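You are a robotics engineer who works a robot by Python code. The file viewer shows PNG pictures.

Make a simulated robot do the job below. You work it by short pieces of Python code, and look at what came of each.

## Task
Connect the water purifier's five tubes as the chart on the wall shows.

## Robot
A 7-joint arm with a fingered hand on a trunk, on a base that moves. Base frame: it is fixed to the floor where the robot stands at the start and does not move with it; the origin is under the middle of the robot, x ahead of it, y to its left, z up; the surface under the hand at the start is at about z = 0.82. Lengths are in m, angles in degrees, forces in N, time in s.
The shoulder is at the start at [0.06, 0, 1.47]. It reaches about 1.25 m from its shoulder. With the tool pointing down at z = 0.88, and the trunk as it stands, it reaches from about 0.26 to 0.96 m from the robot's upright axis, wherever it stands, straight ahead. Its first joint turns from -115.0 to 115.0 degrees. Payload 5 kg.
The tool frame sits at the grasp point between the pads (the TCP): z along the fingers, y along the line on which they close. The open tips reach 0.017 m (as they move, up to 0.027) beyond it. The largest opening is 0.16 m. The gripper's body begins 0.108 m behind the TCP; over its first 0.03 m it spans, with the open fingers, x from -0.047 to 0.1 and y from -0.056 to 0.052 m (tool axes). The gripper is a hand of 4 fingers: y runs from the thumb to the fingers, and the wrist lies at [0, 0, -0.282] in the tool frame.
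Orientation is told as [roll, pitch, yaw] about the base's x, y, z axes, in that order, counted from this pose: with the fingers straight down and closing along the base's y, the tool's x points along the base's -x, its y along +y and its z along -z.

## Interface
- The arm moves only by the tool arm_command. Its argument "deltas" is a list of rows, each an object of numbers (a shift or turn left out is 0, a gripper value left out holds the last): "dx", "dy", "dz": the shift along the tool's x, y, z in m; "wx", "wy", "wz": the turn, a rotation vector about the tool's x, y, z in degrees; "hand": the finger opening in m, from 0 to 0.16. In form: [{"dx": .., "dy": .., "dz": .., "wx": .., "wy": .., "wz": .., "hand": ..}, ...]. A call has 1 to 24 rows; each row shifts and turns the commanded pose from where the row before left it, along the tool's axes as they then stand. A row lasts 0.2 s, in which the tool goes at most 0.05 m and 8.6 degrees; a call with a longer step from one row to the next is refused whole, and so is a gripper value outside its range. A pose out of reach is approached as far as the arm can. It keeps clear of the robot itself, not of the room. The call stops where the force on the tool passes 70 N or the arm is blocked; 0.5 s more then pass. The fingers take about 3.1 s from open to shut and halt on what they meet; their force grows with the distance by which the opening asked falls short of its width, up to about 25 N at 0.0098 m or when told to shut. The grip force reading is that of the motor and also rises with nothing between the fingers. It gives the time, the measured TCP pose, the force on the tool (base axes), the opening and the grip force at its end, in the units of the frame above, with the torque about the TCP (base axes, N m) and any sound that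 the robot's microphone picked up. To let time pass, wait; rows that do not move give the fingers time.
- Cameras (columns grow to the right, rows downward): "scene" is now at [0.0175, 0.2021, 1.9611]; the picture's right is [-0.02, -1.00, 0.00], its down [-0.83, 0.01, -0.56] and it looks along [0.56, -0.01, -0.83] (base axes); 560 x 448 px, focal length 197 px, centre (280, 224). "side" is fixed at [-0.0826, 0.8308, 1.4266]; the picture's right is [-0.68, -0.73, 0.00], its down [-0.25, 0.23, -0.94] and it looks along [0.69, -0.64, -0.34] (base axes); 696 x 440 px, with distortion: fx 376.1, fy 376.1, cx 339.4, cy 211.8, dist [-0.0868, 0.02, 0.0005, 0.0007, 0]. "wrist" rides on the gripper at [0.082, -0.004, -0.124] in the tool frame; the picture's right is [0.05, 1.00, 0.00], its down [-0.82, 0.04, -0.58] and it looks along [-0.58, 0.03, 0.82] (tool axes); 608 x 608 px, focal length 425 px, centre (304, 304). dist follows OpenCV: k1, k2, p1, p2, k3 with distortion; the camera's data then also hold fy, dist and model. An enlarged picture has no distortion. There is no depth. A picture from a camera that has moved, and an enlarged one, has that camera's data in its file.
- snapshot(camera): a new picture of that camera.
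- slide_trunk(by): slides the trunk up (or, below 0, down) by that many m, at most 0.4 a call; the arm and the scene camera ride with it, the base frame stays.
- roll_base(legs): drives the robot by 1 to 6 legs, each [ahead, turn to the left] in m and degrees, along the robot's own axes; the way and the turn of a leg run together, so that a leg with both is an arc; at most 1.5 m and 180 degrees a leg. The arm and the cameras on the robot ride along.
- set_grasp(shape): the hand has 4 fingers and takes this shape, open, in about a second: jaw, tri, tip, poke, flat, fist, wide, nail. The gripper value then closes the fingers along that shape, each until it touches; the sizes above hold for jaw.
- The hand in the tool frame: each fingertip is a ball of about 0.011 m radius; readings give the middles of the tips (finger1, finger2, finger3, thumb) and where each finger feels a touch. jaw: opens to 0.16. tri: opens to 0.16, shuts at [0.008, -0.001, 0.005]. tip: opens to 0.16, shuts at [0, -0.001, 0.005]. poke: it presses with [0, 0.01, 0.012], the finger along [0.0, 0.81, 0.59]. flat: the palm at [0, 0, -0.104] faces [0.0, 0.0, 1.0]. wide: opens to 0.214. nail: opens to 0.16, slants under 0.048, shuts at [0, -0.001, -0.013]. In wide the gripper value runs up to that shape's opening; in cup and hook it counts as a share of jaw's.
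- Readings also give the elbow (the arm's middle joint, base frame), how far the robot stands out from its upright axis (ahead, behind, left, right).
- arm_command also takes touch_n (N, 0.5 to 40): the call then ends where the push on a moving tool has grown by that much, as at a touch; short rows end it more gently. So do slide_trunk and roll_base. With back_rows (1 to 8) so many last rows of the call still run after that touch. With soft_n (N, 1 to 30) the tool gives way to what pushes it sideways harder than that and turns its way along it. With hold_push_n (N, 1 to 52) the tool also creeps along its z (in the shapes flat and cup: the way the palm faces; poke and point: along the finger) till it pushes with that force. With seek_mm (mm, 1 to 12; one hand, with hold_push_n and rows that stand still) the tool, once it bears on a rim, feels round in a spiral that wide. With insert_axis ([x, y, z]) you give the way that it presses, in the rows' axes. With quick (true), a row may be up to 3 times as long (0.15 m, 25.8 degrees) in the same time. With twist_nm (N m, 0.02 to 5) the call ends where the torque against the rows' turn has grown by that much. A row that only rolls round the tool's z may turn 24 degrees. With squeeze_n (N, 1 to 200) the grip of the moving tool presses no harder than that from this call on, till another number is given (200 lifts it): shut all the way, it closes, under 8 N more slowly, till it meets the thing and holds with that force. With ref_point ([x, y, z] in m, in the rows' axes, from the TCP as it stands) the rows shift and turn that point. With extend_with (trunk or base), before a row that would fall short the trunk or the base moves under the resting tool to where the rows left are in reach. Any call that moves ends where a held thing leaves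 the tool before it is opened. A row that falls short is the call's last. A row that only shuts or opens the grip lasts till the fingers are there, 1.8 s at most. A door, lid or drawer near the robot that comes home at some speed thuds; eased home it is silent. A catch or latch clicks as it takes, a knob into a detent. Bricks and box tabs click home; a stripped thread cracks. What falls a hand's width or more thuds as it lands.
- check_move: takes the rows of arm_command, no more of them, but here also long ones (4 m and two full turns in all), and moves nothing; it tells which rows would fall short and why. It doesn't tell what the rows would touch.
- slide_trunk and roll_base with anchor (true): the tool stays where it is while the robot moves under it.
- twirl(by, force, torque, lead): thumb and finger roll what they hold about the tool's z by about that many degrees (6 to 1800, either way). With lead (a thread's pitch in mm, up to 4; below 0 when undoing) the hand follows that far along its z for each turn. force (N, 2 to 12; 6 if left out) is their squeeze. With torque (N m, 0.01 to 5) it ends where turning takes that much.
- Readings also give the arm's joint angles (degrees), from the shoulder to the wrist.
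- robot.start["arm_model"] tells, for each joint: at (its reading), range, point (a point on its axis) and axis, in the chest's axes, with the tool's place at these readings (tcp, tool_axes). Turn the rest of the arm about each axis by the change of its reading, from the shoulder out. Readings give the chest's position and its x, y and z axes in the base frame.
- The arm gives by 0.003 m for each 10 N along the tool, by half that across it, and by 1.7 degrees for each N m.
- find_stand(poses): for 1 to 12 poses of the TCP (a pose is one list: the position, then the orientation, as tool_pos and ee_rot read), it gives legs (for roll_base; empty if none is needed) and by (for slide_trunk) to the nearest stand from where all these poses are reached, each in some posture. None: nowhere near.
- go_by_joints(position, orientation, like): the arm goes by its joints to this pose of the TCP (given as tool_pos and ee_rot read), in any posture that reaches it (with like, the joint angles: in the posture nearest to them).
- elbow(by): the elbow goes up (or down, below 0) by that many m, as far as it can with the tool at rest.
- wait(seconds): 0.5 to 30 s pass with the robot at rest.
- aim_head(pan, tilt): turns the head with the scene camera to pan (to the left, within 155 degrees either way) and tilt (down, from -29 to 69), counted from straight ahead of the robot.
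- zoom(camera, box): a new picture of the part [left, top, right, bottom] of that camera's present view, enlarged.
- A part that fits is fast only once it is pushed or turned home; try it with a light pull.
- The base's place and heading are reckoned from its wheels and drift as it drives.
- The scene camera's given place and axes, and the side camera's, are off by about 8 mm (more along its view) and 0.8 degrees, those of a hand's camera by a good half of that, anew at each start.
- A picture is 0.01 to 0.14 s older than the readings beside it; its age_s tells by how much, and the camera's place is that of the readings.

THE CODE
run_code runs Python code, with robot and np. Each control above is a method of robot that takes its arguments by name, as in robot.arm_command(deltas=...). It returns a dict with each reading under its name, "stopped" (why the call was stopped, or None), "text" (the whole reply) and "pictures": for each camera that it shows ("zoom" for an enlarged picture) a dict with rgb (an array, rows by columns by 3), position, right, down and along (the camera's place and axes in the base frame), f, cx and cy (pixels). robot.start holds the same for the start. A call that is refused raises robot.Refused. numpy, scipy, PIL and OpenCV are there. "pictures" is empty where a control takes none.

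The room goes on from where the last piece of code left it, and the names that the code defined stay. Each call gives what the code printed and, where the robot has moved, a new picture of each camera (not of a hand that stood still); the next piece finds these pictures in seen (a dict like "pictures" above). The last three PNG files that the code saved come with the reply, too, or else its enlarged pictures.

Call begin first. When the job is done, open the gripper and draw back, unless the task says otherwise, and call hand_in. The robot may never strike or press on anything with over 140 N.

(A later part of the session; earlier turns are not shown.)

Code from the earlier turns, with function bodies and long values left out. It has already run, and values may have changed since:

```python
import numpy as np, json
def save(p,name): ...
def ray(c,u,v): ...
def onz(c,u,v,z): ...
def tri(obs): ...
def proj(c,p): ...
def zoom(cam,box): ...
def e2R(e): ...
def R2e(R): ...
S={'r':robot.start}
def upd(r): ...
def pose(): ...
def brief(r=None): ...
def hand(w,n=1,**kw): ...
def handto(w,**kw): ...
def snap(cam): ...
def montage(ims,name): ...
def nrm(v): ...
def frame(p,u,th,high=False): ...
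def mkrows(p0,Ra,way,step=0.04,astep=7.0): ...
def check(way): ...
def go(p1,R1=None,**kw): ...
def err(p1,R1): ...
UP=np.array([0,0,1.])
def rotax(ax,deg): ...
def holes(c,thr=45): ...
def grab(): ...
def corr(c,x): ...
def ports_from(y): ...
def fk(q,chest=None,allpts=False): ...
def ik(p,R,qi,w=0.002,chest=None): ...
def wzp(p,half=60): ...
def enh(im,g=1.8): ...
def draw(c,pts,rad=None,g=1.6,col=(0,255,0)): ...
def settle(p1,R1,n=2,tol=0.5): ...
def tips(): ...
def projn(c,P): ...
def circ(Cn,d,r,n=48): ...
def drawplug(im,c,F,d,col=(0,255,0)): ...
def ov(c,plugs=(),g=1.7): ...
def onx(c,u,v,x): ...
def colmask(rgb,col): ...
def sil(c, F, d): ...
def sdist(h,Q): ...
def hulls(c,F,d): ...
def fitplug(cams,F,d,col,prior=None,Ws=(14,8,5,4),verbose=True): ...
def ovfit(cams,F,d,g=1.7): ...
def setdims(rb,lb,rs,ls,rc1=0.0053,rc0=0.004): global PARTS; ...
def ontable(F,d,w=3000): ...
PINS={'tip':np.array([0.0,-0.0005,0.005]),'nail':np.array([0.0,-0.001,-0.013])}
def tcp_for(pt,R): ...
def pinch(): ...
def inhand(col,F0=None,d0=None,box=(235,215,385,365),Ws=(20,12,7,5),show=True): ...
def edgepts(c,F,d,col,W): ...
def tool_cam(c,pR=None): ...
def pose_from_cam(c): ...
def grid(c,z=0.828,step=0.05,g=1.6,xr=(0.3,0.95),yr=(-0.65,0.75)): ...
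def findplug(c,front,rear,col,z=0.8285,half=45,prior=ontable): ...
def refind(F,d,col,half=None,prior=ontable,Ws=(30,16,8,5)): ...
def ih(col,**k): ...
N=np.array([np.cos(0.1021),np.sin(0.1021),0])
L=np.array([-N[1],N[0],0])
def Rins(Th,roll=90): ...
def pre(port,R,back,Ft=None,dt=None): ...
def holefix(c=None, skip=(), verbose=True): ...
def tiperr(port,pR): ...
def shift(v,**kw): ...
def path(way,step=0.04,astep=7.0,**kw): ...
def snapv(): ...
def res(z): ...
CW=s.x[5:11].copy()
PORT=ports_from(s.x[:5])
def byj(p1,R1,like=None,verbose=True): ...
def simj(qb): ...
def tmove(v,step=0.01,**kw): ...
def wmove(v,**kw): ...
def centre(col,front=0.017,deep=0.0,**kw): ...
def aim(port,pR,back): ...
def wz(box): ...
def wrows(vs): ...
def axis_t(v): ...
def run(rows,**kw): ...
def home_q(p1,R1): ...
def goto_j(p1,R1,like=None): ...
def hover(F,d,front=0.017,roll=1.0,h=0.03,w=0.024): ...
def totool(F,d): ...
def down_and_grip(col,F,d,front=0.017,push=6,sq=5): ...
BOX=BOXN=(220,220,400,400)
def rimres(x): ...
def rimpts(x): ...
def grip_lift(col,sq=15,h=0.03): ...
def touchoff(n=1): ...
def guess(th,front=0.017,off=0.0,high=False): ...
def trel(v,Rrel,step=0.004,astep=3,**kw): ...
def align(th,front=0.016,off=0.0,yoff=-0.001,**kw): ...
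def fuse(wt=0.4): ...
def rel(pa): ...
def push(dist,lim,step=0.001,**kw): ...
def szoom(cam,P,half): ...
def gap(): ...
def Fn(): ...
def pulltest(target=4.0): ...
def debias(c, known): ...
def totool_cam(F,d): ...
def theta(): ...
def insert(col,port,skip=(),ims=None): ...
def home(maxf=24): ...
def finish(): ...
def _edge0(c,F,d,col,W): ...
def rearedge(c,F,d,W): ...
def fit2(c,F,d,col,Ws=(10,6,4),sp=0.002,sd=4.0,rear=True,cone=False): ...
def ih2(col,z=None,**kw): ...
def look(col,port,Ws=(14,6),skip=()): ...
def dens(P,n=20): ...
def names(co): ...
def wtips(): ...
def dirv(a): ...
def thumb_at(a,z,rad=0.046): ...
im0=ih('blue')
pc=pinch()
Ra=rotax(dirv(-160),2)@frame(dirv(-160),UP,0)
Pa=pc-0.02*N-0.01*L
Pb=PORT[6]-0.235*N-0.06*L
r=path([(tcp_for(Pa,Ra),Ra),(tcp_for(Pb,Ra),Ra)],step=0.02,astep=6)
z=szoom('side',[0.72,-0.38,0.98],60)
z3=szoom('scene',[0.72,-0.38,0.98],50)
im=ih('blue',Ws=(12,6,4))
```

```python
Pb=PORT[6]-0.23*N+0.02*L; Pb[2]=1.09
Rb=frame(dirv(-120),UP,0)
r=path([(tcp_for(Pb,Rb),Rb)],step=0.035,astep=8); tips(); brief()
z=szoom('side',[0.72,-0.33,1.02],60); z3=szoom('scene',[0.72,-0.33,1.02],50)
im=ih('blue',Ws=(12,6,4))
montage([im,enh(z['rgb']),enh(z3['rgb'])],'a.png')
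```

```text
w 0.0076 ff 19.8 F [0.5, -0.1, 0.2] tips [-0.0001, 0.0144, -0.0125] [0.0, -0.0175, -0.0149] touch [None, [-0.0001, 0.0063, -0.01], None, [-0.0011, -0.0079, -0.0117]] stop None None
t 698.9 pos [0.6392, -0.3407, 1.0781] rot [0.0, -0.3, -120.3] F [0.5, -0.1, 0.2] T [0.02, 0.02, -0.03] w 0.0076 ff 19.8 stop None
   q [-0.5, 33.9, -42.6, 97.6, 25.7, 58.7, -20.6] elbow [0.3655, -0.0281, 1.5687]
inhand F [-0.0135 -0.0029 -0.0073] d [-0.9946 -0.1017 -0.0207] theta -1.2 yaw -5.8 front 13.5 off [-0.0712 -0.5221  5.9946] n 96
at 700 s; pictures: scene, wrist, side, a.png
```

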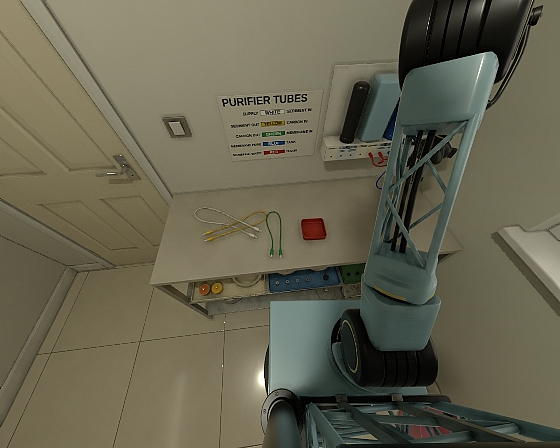

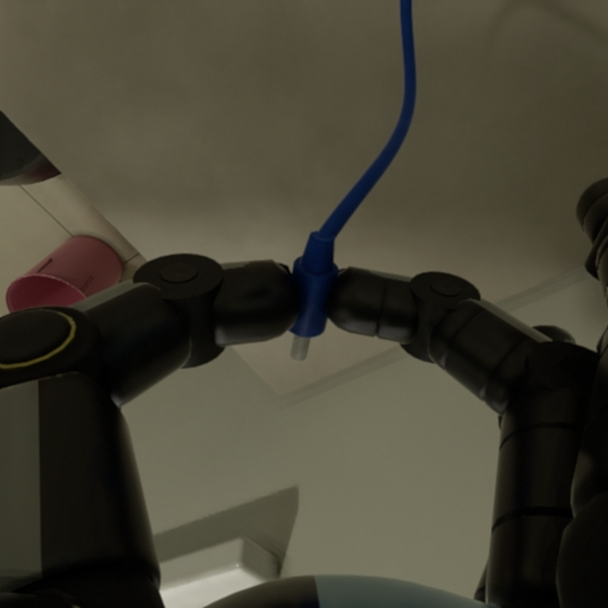

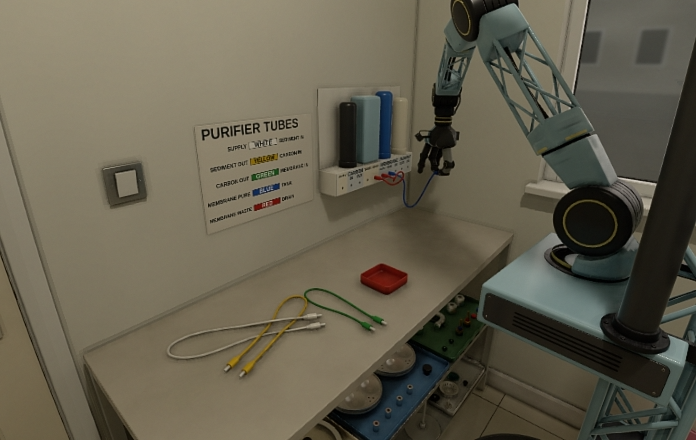

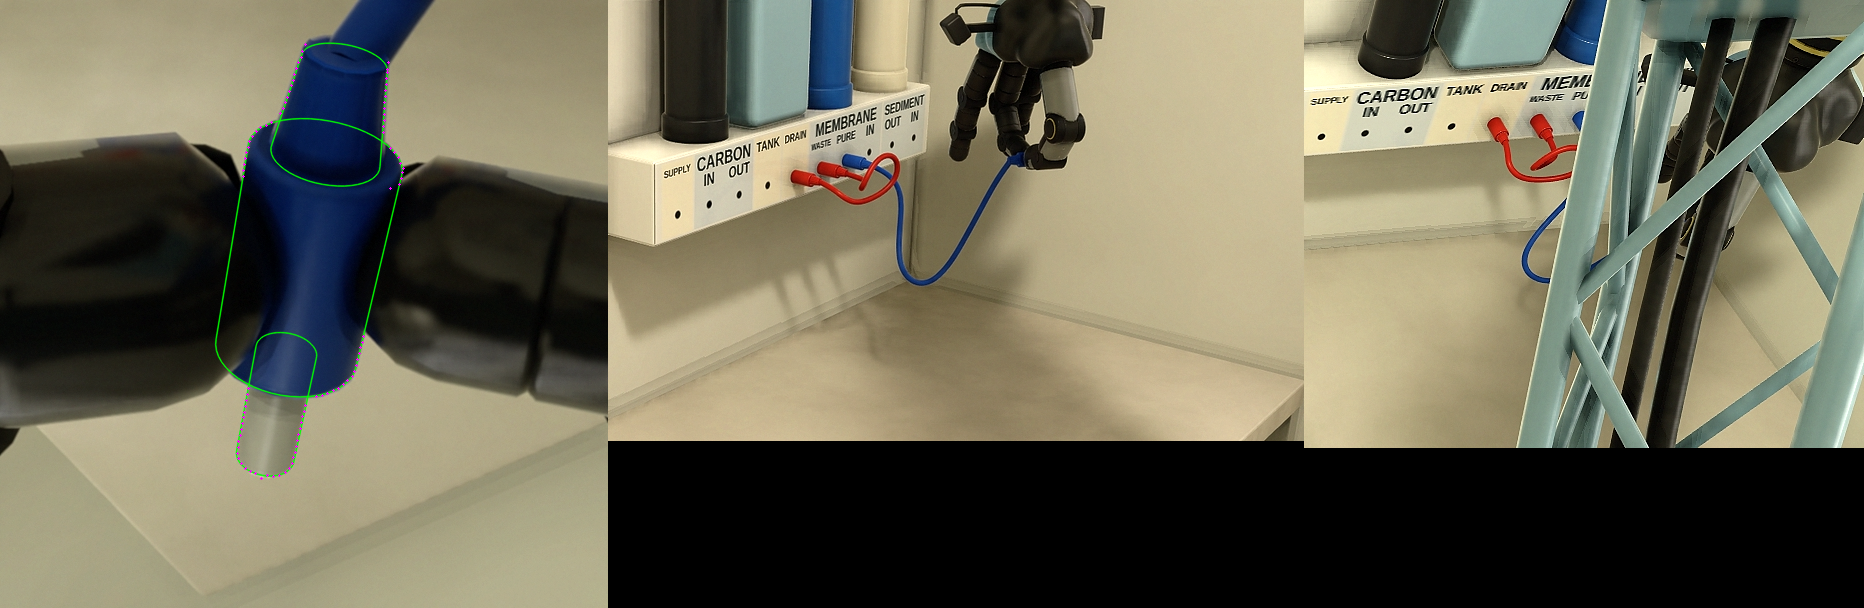

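```python
Pb=PORT[3]-0.20*N-0.02*L; Pb[2]=1.085
Rm=frame(dirv(-50),UP,3); Rb=rotax(UP,10)@frame(N,UP,5)
r=path([(tcp_for((pinch()+Pb)/2,Rm),Rm),(tcp_for(Pb,Rb),Rb)],step=0.035,astep=8); tips(); brief()
im=ih('blue',Ws=(12,6,4))
Ri=rotax(L,3)@Rins(16); dw=Ri@S['dt']; print('dir left %.1f up %.1f'%(np.degrees(np.arctan2(dw@L,dw@N)),np.degrees(np.arcsin(dw[2]))))
check([(pre(3,Ri,0.12),Ri),(pre(3,Ri,0.0),Ri)])
montage([im],'a.png')
```

```text
w 0.0072 ff 19.7 F [0.1, 0.1, 0.3] tips [0.0, 0.013, -0.0116] [0.0, -0.0175, -0.0149] touch [None, [0.0018, 0.006, -0.0103], None, [-0.001, -0.0081, -0.0119]] stop None None
t 703.8 pos [0.6572, -0.2284, 1.0722] rot [0.2, -4.9, 15.9] F [0.1, 0.1, 0.3] T [0.0, -0.03, 0.01] w 0.0072 ff 19.7 stop None
   q [15.5, 23.5, -8.6, 106.0, 9.0, 47.4, -135.0] elbow [0.2883, -0.0704, 1.6083]
inhand F [-0.0137 -0.0029 -0.007 ] d [-0.9951 -0.0951 -0.0269] theta -1.5 yaw -5.5 front 13.6 off [-0.1123 -0.6132  6.3213] n 90
dir left 17.5 up 2.6
every row is in reach
fingertips at the last pose, as now bent (base frame): [[0.799, -0.226, 0.947], [0.825, -0.198, 1.028], [0.855, -0.202, 0.944], [0.825, -0.195, 1.058]]
at 704 s; pictures: scene, wrist, side, a.png
```

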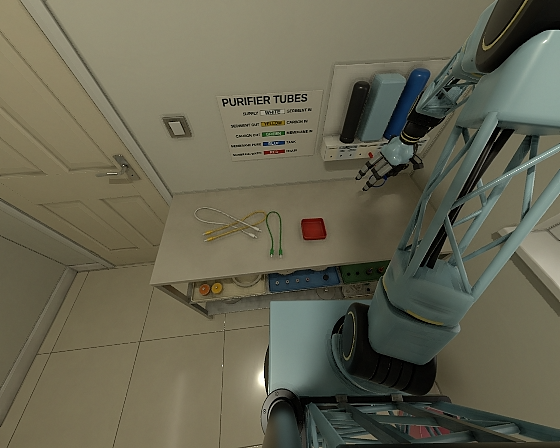

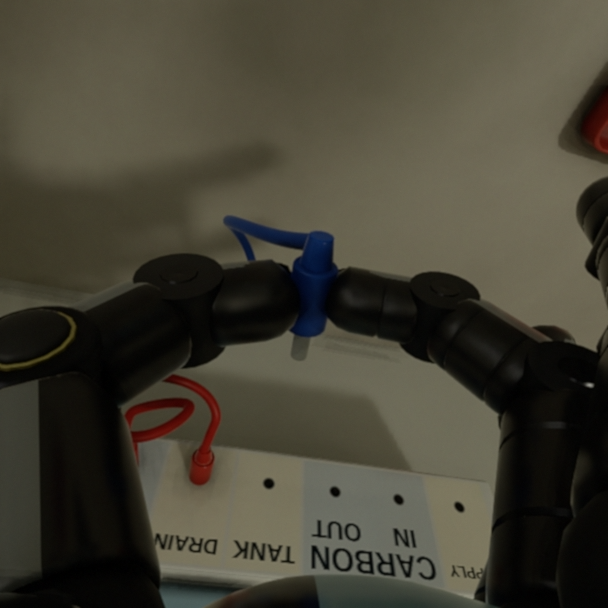

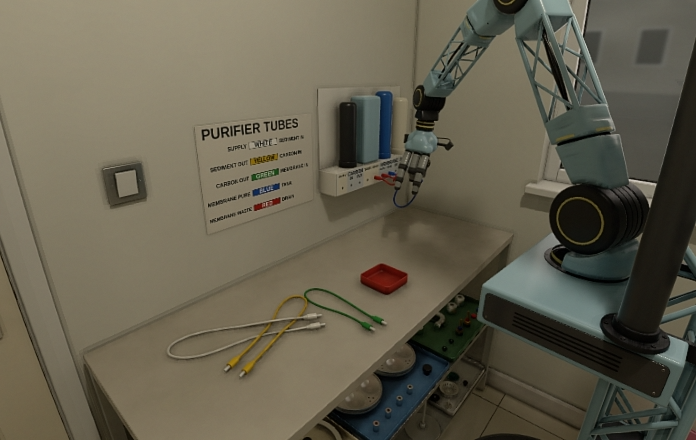

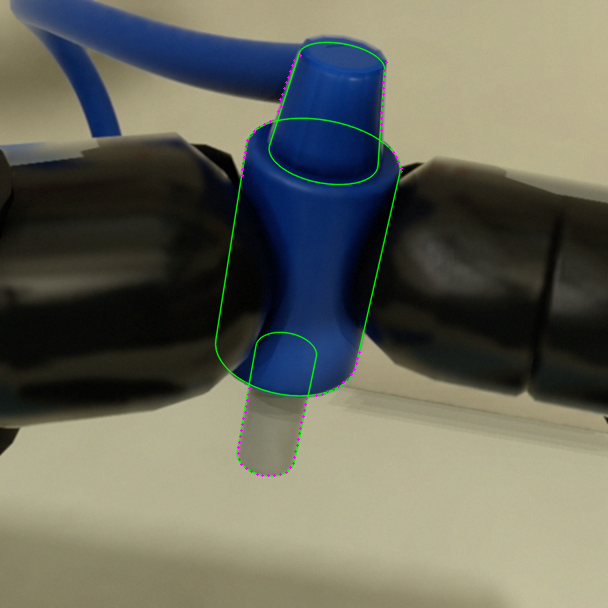

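```python
Ri=rotax(L,3)@Rins(17)
r=path([(pre(3,Ri,0.12)+0.01*UP,Ri)],step=0.035,astep=8); tips(); brief()
im0=ih('blue',Ws=(12,6,4))
if S['r']['gripper_width']>0.0055:
    r=path([(pre(3,Ri,0.03),Ri),(pre(3,Ri,0.012),Ri)],step=0.02); tips()
    im,pR,e=look('blue',3,Ws=(12,6,4),skip=(4,5,6))
    z=szoom('scene',PORT[2]-0.04*N,26)
    montage([im0,im,enh(z['rgb'])],'a.png')
```

```text
w 0.0067 ff 19.7 F [0.0, 0.5, 0.6] tips [0.0, 0.013, -0.0116] [0.0, -0.0175, -0.0149] touch [None, [0.0004, 0.0063, -0.0098], None, [-0.0016, -0.0086, -0.011]] stop None None
t 706.9 pos [0.711, -0.2218, 1.0508] rot [-89.3, 2.9, 22.8] F [0.0, 0.5, 0.6] T [-0.01, 0.01, 0.01] w 0.0067 ff 19.7 stop None
   q [-42.4, 59.0, -46.8, 120.2, -92.7, 49.8, -9.9] elbow [0.4062, 0.2759, 1.4024]
inhand F [-0.0131 -0.0026 -0.0065] d [-0.9967 -0.0703 -0.0413] theta -2.4 yaw -4.0 front 12.9 off [-0.2405 -0.7256  7.0325] n 90
w 0.0067 ff 19.8 F [-0.9, -0.5, 0.2] tips [0.0, 0.013, -0.0116] [0.0, -0.0175, -0.0149] touch [None, [-0.0005, 0.0058, -0.0099], None, [-0.0008, -0.0077, -0.012]] stop None None
inhand F [-0.013  -0.0027 -0.0065] d [-0.9968 -0.0709 -0.0382] theta -2.2 yaw -4.1 front 12.8 off [-0.2085 -0.8336  6.9881] n 94
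  off touch 3.6 vision 7.0
holes [2] shift [ 0.0045 -0.2506  0.5551] res 0.042573814297611534
tip rel port (N,L,U) mm [-13.1414   0.2047  -1.0674] dir left 19.3 up 1.3
at 709 s; pictures: scene, wrist, side, a.png
```

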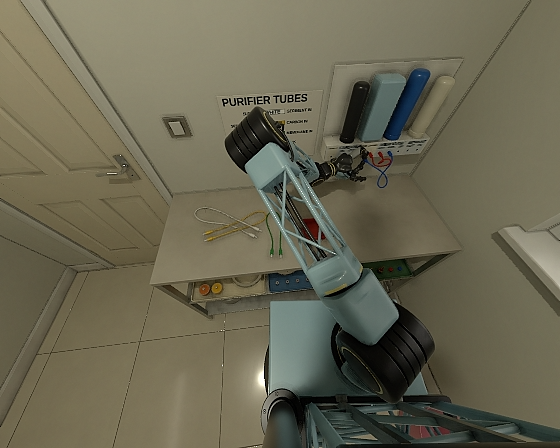

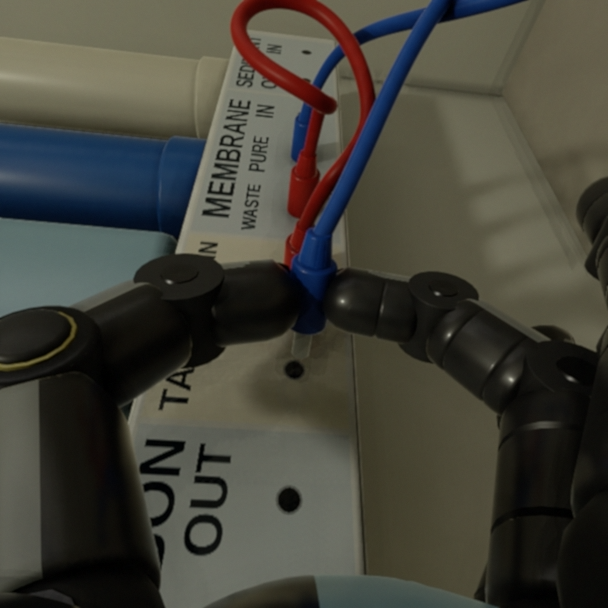

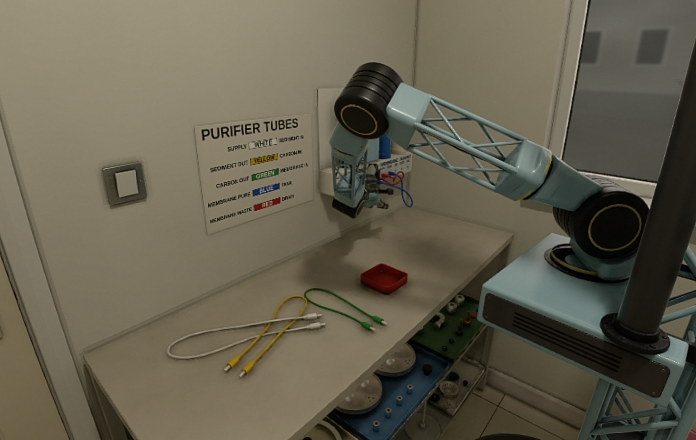

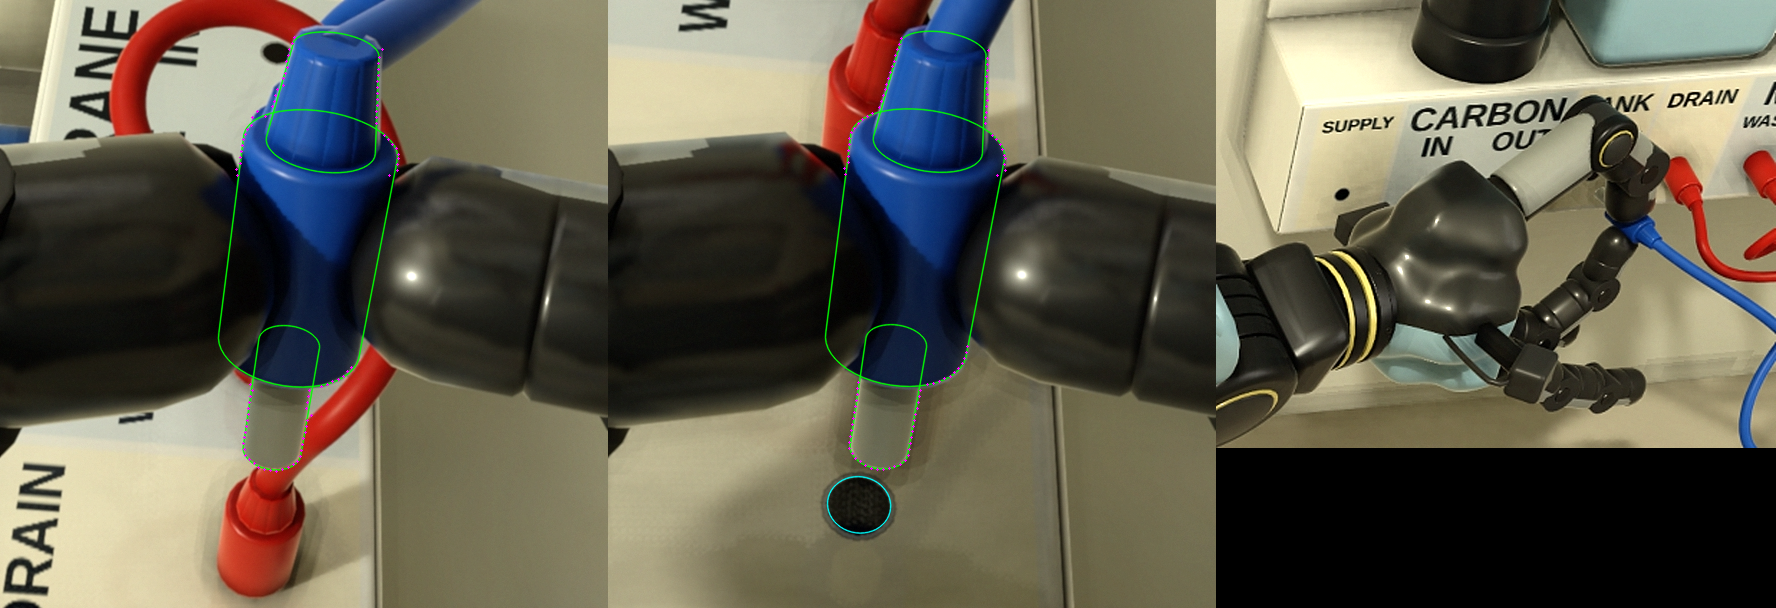

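```python
r=run(wrows([0.005*N+0.001*UP+0.0003*L,0.0045*N])); tips()
c=corr(snap('wrist'),CW); im=ih('blue',Ws=(8,5,4)); pR=holefix(c,skip=(3,4,5,6)); e=tiperr(3,pR)
montage([im,enh(S['zlast']['rgb'])],'a.png')
```

```text
w 0.0067 ff 19.9 F [-0.5, 0.2, -0.6] tips [0.0, 0.013, -0.0116] [0.0, -0.0175, -0.0149] touch [None, [0.0003, 0.0056, -0.01], None, [-0.001, -0.0082, -0.0105]] stop None None
inhand F [-0.0132 -0.0027 -0.0063] d [-0.9964 -0.0713 -0.0456] theta -2.6 yaw -4.1 front 12.9 off [-0.2774 -0.8097  7.3304] n 94
holes [2] shift [-0.1424 -1.0072 -0.0484] res 0.04903466498393527
tip rel port (N,L,U) mm [-3.6066 -0.4597 -0.4904] dir left 19.9 up 1.5
at 710 s; pictures: scene, wrist, side, a.png
```

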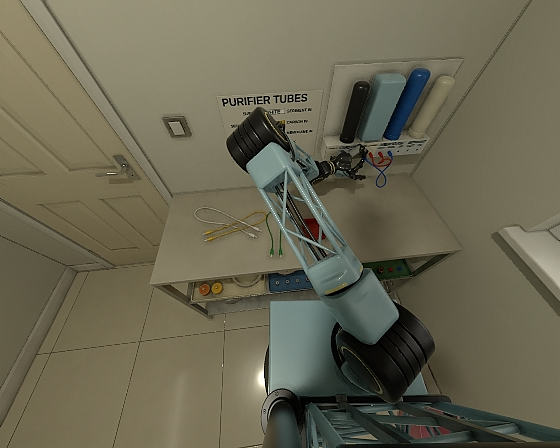

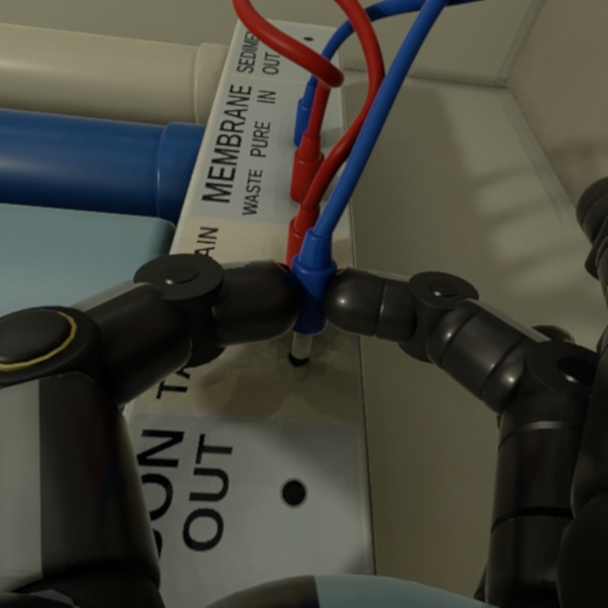

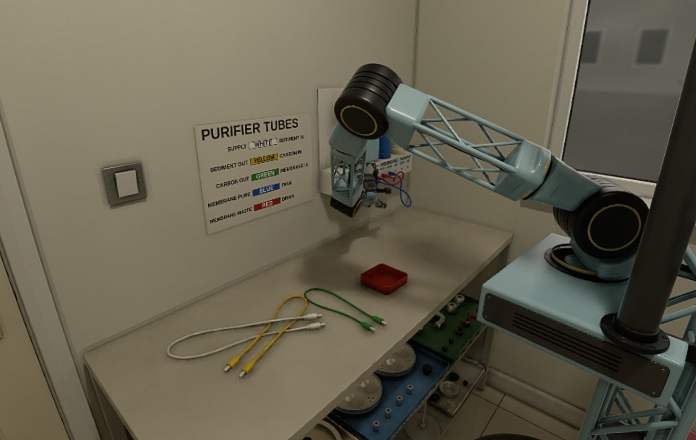

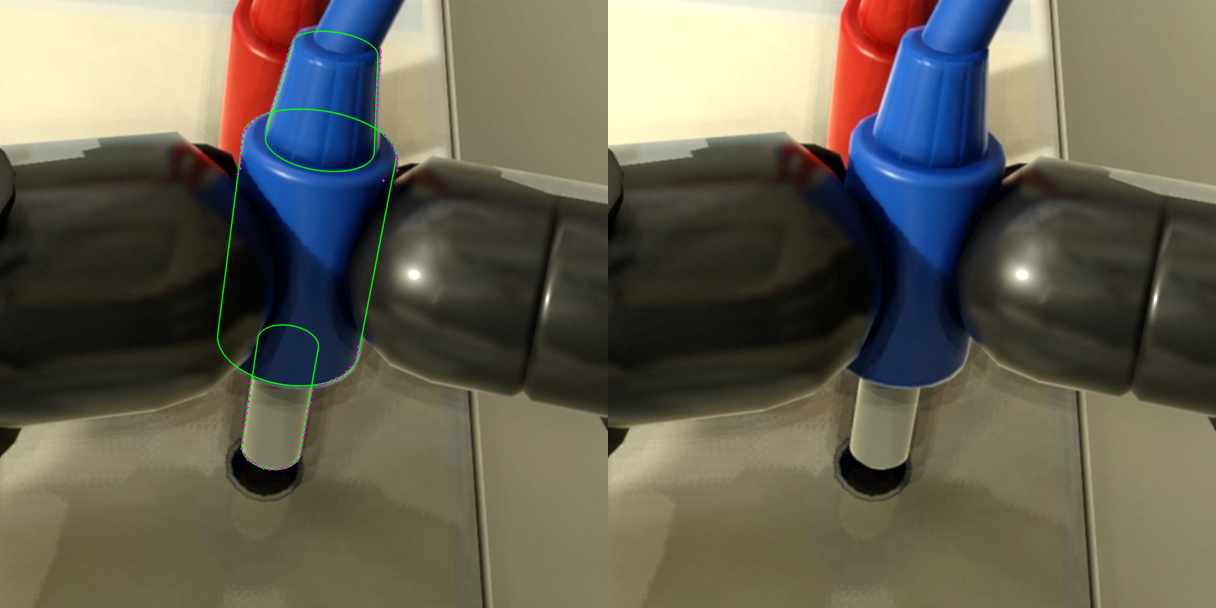

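```python
pa=pose()[0]
r=run(wrows([0.001*N+0.0005*UP+0.0003*L]+[0.001*N]*5),touch_n=3); tips(); print(rel(pa))
c=corr(snap('wrist'),CW); im=ih('blue',Ws=(8,5,4)); pR=holefix(c,skip=(3,4,5,6)); e=tiperr(3,pR)
montage([im,enh(S['zlast']['rgb'])],'a.png')
```

```text
w 0.0066 ff 19.8 F [-0.7, -1.1, -1.0] tips [0.0, 0.013, -0.0116] [0.0, -0.0175, -0.0149] touch [None, [-0.0001, 0.0059, -0.0096], None, [-0.0006, -0.009, -0.0108]] stop None None
[6.9 2.5 2.4]
inhand F [-0.0126 -0.0026 -0.0061] d [-0.9978 -0.0628  0.0231] theta 1.3 yaw -3.6 front 12.8 off [ 0.2006 -0.7673  6.5753] n 88
holes [2] shift [-0.2202 -0.7936 -1.0812] res 0.07333126467108286
tip rel port (N,L,U) mm [ 3.4727 -1.3211 -0.1101] dir left 15.9 up 0.9
at 711 s; pictures: scene, wrist, side, a.png
```

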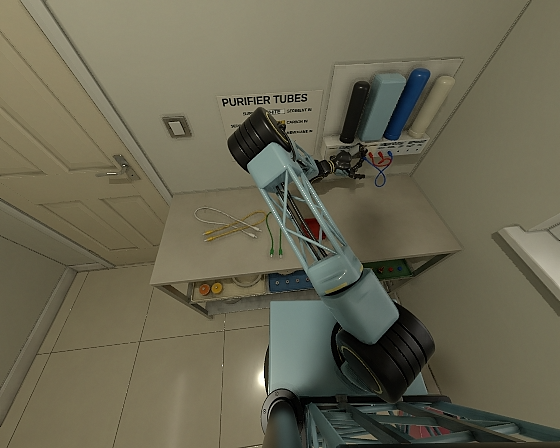

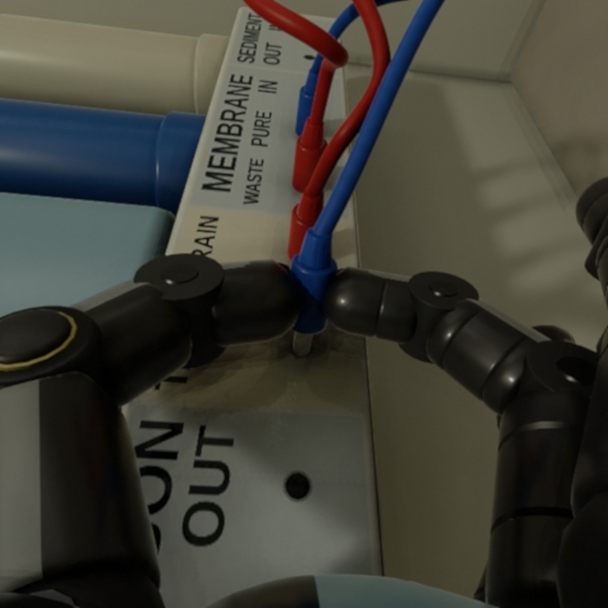

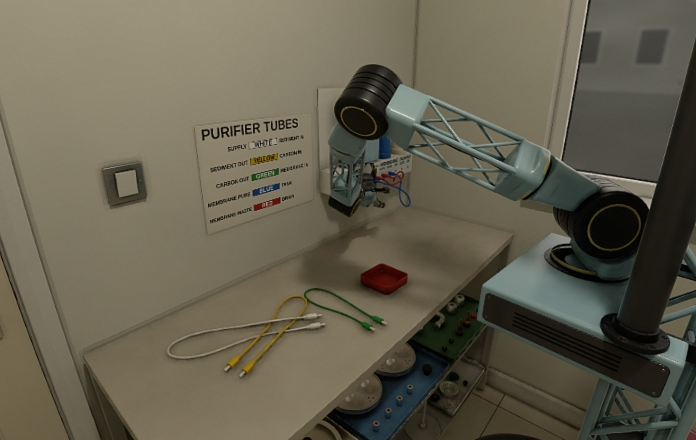

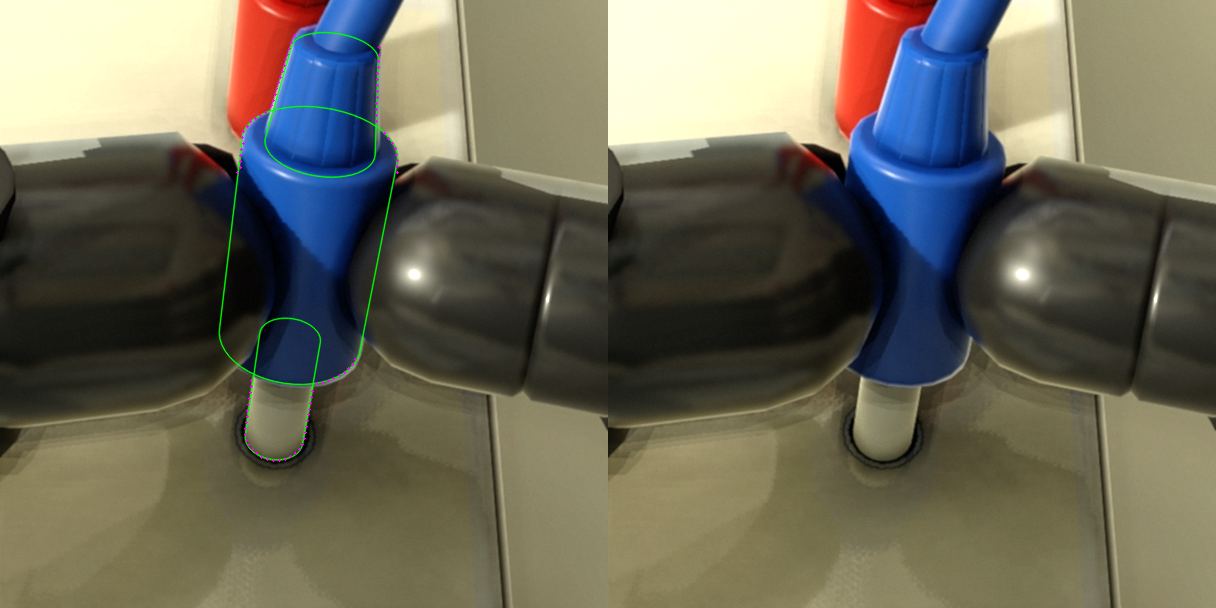

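```python
pa=pose()[0]
r=run(wrows([0.0006*N+0.0012*L]*5),touch_n=6); tips(); print(rel(pa),'gap %.1f'%gap())
z=wz(BOX); c=corr(snap('wrist'),CW)
S['dt']=rotax([0,1.,0],10)@S['dt']; S['Ft']=PINS['nail']+rotax([0,1.,0],10)@(S['Ft']-PINS['nail']); print(S['dt'])
im=ih2('blue',z=z,Ws=(14,8,5),sp=0.002,sd=8,cone=True); pR=holefix(c,skip=(3,4,5,6)); e=tiperr(3,pR)
montage([im,enh(z['rgb'])],'a.png')
```

```text
w 0.0056 ff 20.3 F [-4.7, -3.7, -0.2] tips [0.0, 0.013, -0.0116] [0.0, -0.0167, -0.014] touch [None, [-0.0007, 0.0047, -0.0075], None, [-0.0015, -0.0078, -0.0083]] stop None None
[-0.2  2.3 -0.4] gap 24.2
[-0.9786 -0.0628  0.196 ]
inhand theta 11.3 yaw -0.9 front 12.5 off [ 1.4 -0.9  6.9] n [24, 31, 20, 0] res 0.64
holes [2] shift [-0.065  -0.2766 -0.1667] res 0.015038340387718563
tip rel port (N,L,U) mm [ 4.1635 -2.8709 -0.3499] dir left 5.9 up -2.0
at 713 s; pictures: scene, wrist, side, a.png
```

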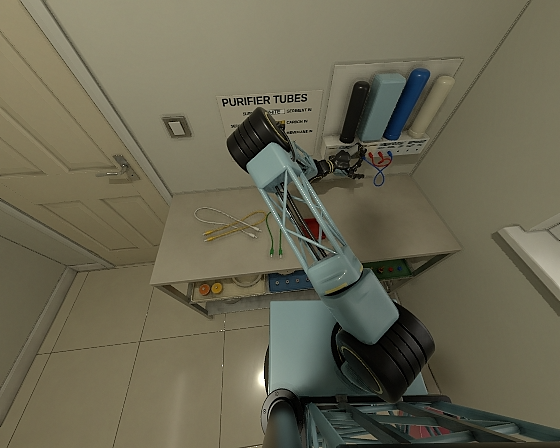

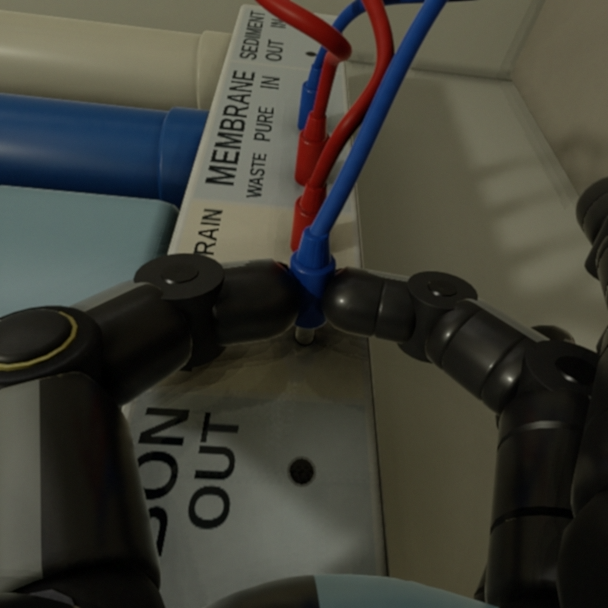

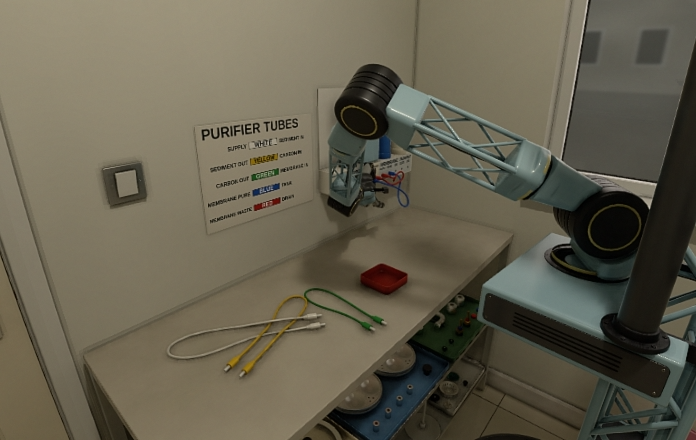

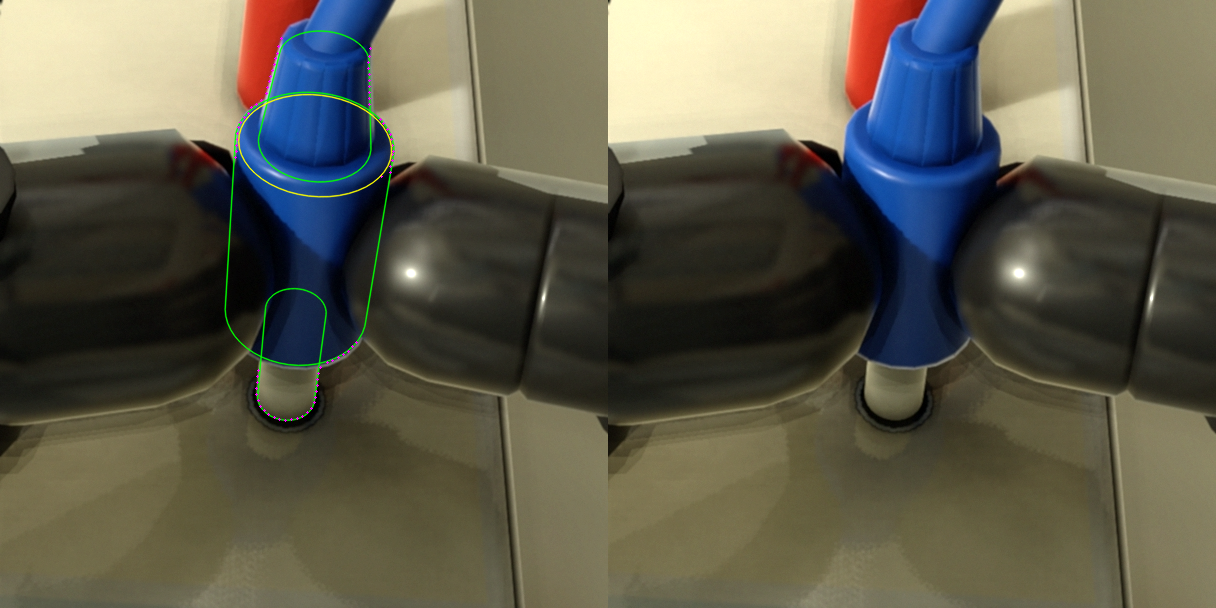

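```python
brief()
z=szoom('scene',PORT[2]-0.04*N,26); z2=szoom('scene',PORT[3]-0.02*N,10)
montage([enh(z['rgb']),enh(z2['rgb'])],'a.png')
```

```text
t 712.7 pos [0.8341, -0.205, 1.0442] rot [-88.8, 2.8, 23.1] F [-4.7, -3.7, -0.2] T [0.06, -0.03, -0.02] w 0.0056 ff 20.3 stop None
   q [-36.2, 62.9, -43.7, 101.1, -83.3, 50.2, -25.9] elbow [0.4474, 0.2458, 1.3679]
at 713 s; pictures: a.png
```

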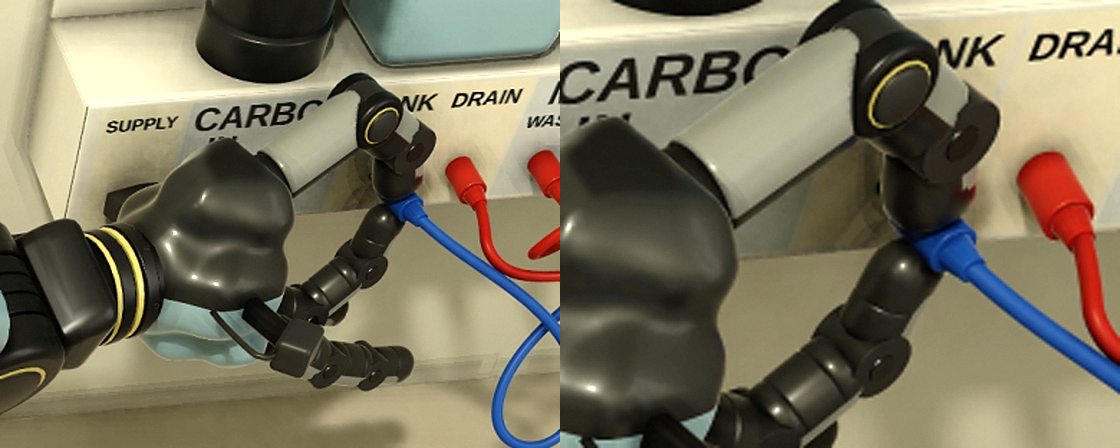

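```python
pa=pose()[0]; ims=[]
for k in range(3):
    r=run(wrows([0.0005*N+0.0006*L]*2+[np.zeros(3)])); F_=np.array(r['wrist_force'])
    print(rel(pa),'gap %.1f'%gap(),'F',np.round([F_@N,F_@L,F_[2]],1),'Tz',r['wrist_torque'][2],'w',r['gripper_width'],r['touch'][1],r['touch'][3])
    ims.append(enh(wz(BOX)['rgb']))
    if r['gripper_width']<0.004 or abs(F_@L)>7 or F_@N<-12: break
montage(ims,'a.png')
```

```text
[1.5 1.8 0.7] gap 22.8 F [-4.8 -3.9  0.3] Tz -0.03 w 0.0055 [-0.0011, 0.0041, -0.007] [-0.0021, -0.0085, -0.0074]
[3.4 4.2 0.7] gap 20.8 F [-5.9 -4.   0. ] Tz -0.03 w 0.0052 [-0.0024, 0.0053, -0.0068] [-0.0036, -0.0072, -0.0061]
[2.2 5.1 0.1] gap 22.0 F [-6.9 -3.2  0.5] Tz -0.05 w 0.0052 [-0.0014, 0.0061, -0.0058] [-0.0033, -0.0078, -0.0062]
at 715 s; pictures: scene, wrist, side, a.png
```

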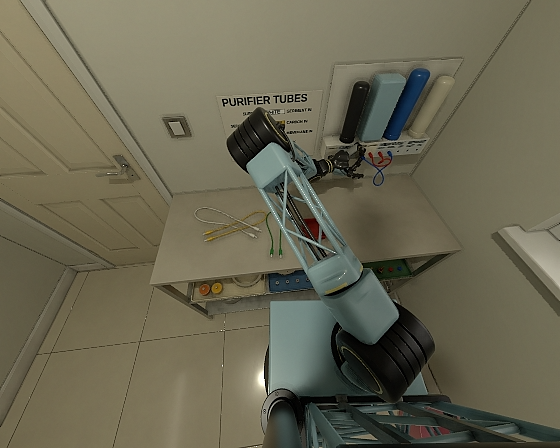

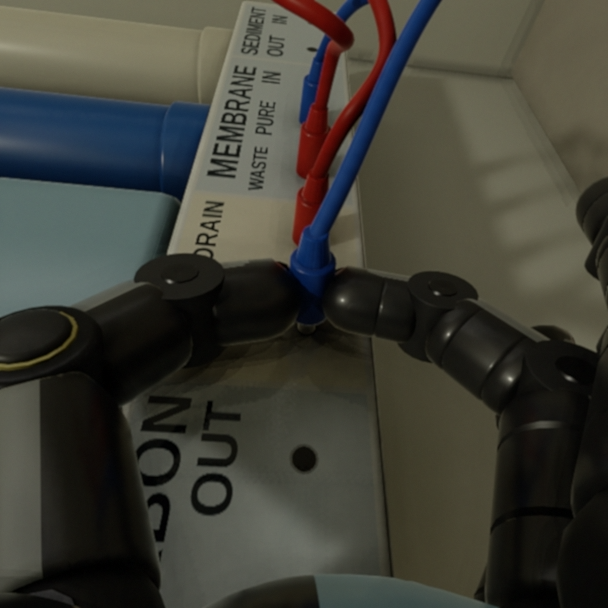

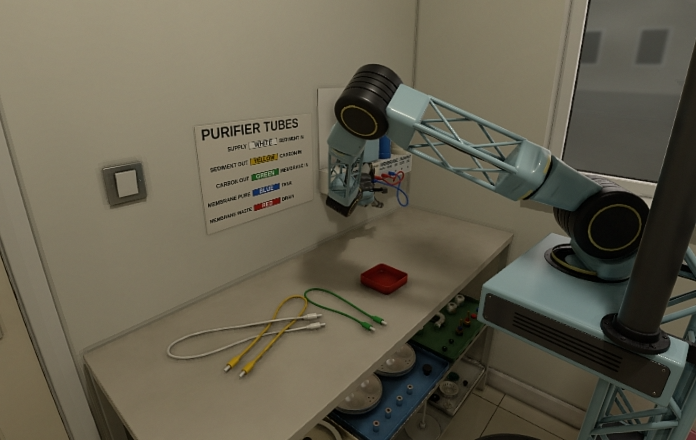

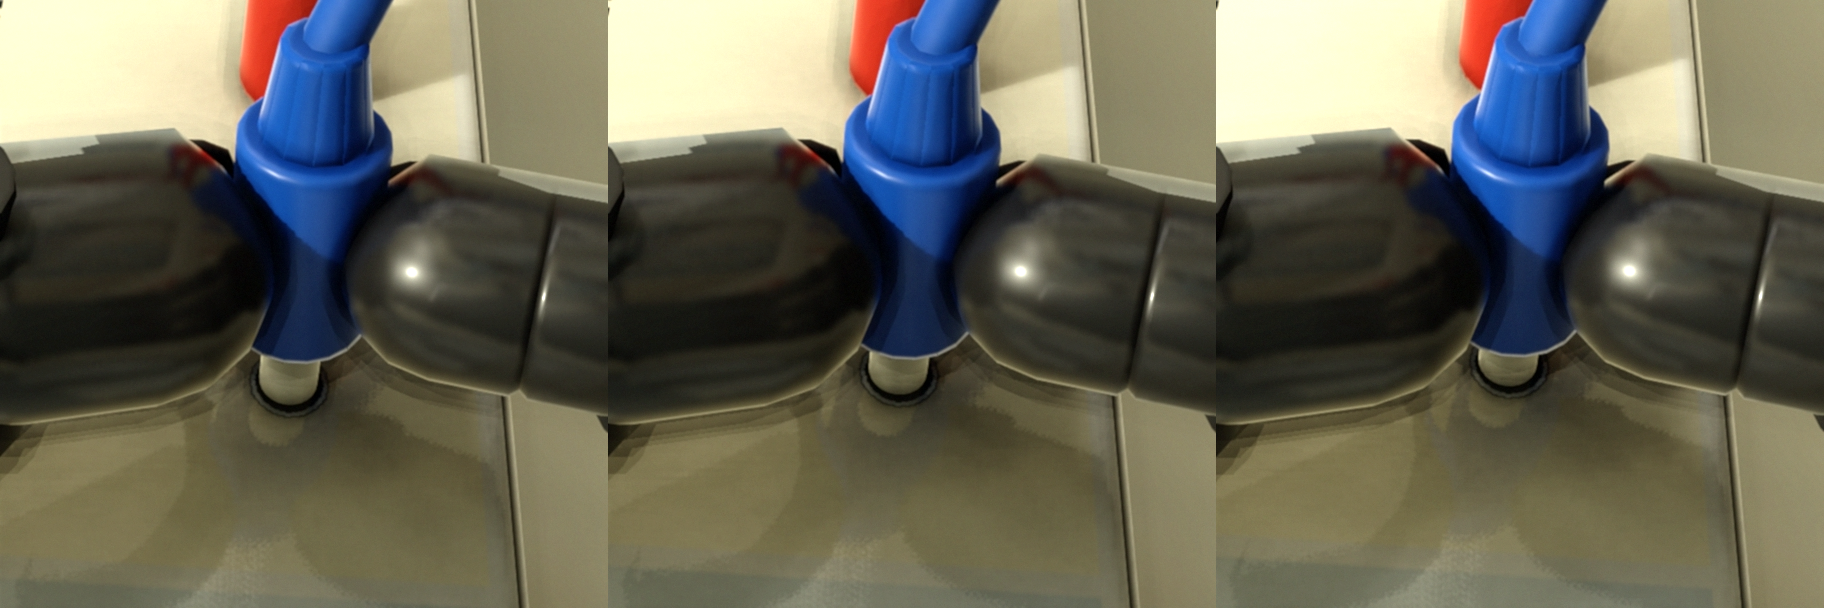

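```python
def st():
    r=S['r']; F_=np.array(r['wrist_force']); q=pinch()-PORT[S['port']]
    print('pinch(N,L,U)',np.round([q@N*1e3,q@L*1e3,q[2]*1e3],1),'F',np.round([F_@N,F_@L,F_[2]],1),'Tz',r['wrist_torque'][2],'w',r['gripper_width'],'ff',r['finger_force'],r['touch'] and (r['touch'][1],r['touch'][3]))
S['port']=3; st()
pn=[float(x) for x in PINS['nail']]
for k in range(3):
    row=wrows([0.0012*N])[0]; row['wy']=-1.0
    print('wy check', (pose()[1]@np.array([0,-1.,0])).round(2)) if k==0 else None
    r=run([row,{}],ref_point=pn); st()
    if Fn()<-14: break
z=wz(BOX); z2=szoom('scene',PORT[3]-0.02*N,14); montage([enh(z['rgb']),enh(z2['rgb'])],'a.png'); brief()
```

```text
pinch(N,L,U) [-22.    6.5   0.5] F [-6.9 -3.2  0.5] Tz -0.05 w 0.0052 ff 20.5 ([-0.0014, 0.0061, -0.0058], [-0.0033, -0.0078, -0.0062])
wy check [0.05 0.   1.  ]
pinch(N,L,U) [-18.6   5.    1.5] F [-6.1 -3.4 -0.1] Tz -0.1 w 0.0051 ff 19.9 ([-0.0029, 0.0065, -0.006], [-0.0037, -0.0086, -0.0054])
pinch(N,L,U) [-18.4   4.8   1.4] F [-5.5 -4.8  0. ] Tz -0.04 w 0.005 ff 19.9 ([-0.0026, 0.0056, -0.0062], [-0.0042, -0.0085, -0.0047])
pinch(N,L,U) [-19.1   5.7   0.3] F [-10.2  -4.1   1.2] Tz -0.02 w 0.0051 ff 19.9 ([-0.0036, 0.0068, -0.0055], [-0.0036, -0.0082, -0.0052])
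t 716.4 pos [0.8393, -0.2, 1.0442] rot [-89.3, 2.8, 25.6] F [-9.7, -5.1, 1.2] T [0.0, -0.05, -0.02] w 0.0051 ff 19.9 stop None
   q [-37.0, 63.3, -44.5, 102.0, -86.5, 48.9, -22.9] elbow [0.4437, 0.2548, 1.3661]
at 716 s; pictures: scene, wrist, side, a.png
```

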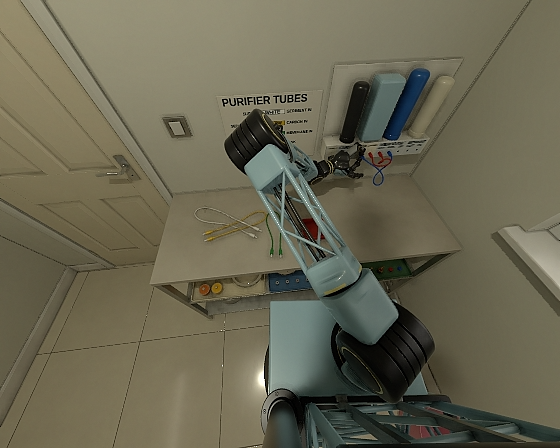

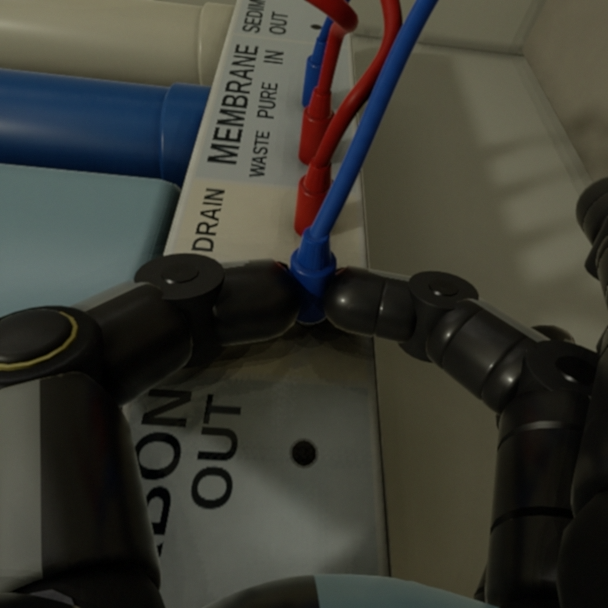

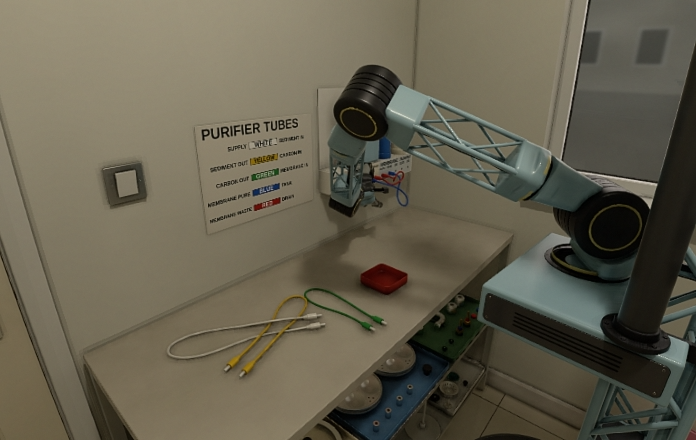

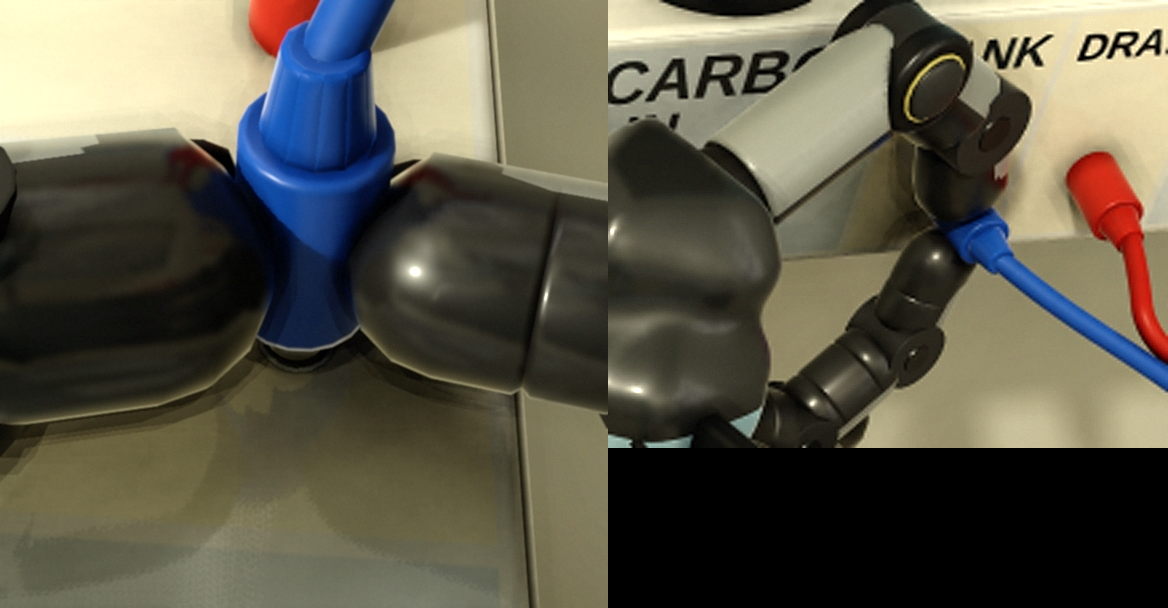

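```python
for k in range(3):
    r=run(wrows([0.001*L+0.0003*N,np.zeros(3)])); st()
r=run(wrows([-0.001*N,np.zeros(3)])); st()
z0=wz(BOX)
r=hand(0.019,n=2); st()
z=wz(BOX); z2=szoom('scene',PORT[3]-0.02*N,14); montage([enh(z0['rgb']),enh(z['rgb']),enh(z2['rgb'])],'a.png')
```

```text
pinch(N,L,U) [-16.5   8.    0.7] F [-7.2 -3.2  0.9] Tz -0.06 w 0.005 ff 19.8 ([-0.0024, 0.0064, -0.0043], [-0.0052, -0.008, -0.0039])
pinch(N,L,U) [-16.4   7.9   0.7] F [-7.5 -3.1  1.2] Tz -0.03 w 0.005 ff 19.2 ([-0.0029, 0.0063, -0.0031], [-0.0044, -0.0088, -0.0034])
pinch(N,L,U) [-16.4   8.2   0.7] F [-6.2 -5.5  0.4] Tz -0.05 w 0.0049 ff 19.7 ([-0.0031, 0.0056, -0.0041], [-0.0057, -0.0081, -0.0044])
pinch(N,L,U) [-16.5   8.2   0.6] F [-3.1 -3.9  0.8] Tz -0.04 w 0.0049 ff 20.2 ([-0.0035, 0.0062, -0.0037], [-0.0041, -0.0082, -0.0045])
Traceback (most recent call last):
  File "code133", line 5, in <module>
    r=hand(0.019,n=2); st()
                       ~~^^
  File "code132", line 3, in st
    print('pinch(N,L,U)',np.round([q@N*1e3,q@L*1e3,q[2]*1e3],1),'F',np.round([F_@N,F_@L,F_[2]],1),'Tz',r['wrist_torque'][2],'w',r['gripper_width'],'ff',r['finger_force'],r['touch'] and (r['touch'][1],r['touch'][3]))
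                                                                                                                                                                          ~^^^^^^^^^
KeyError: 'touch'
at 721 s; pictures: scene, wrist, side, 833_zoom.png
```

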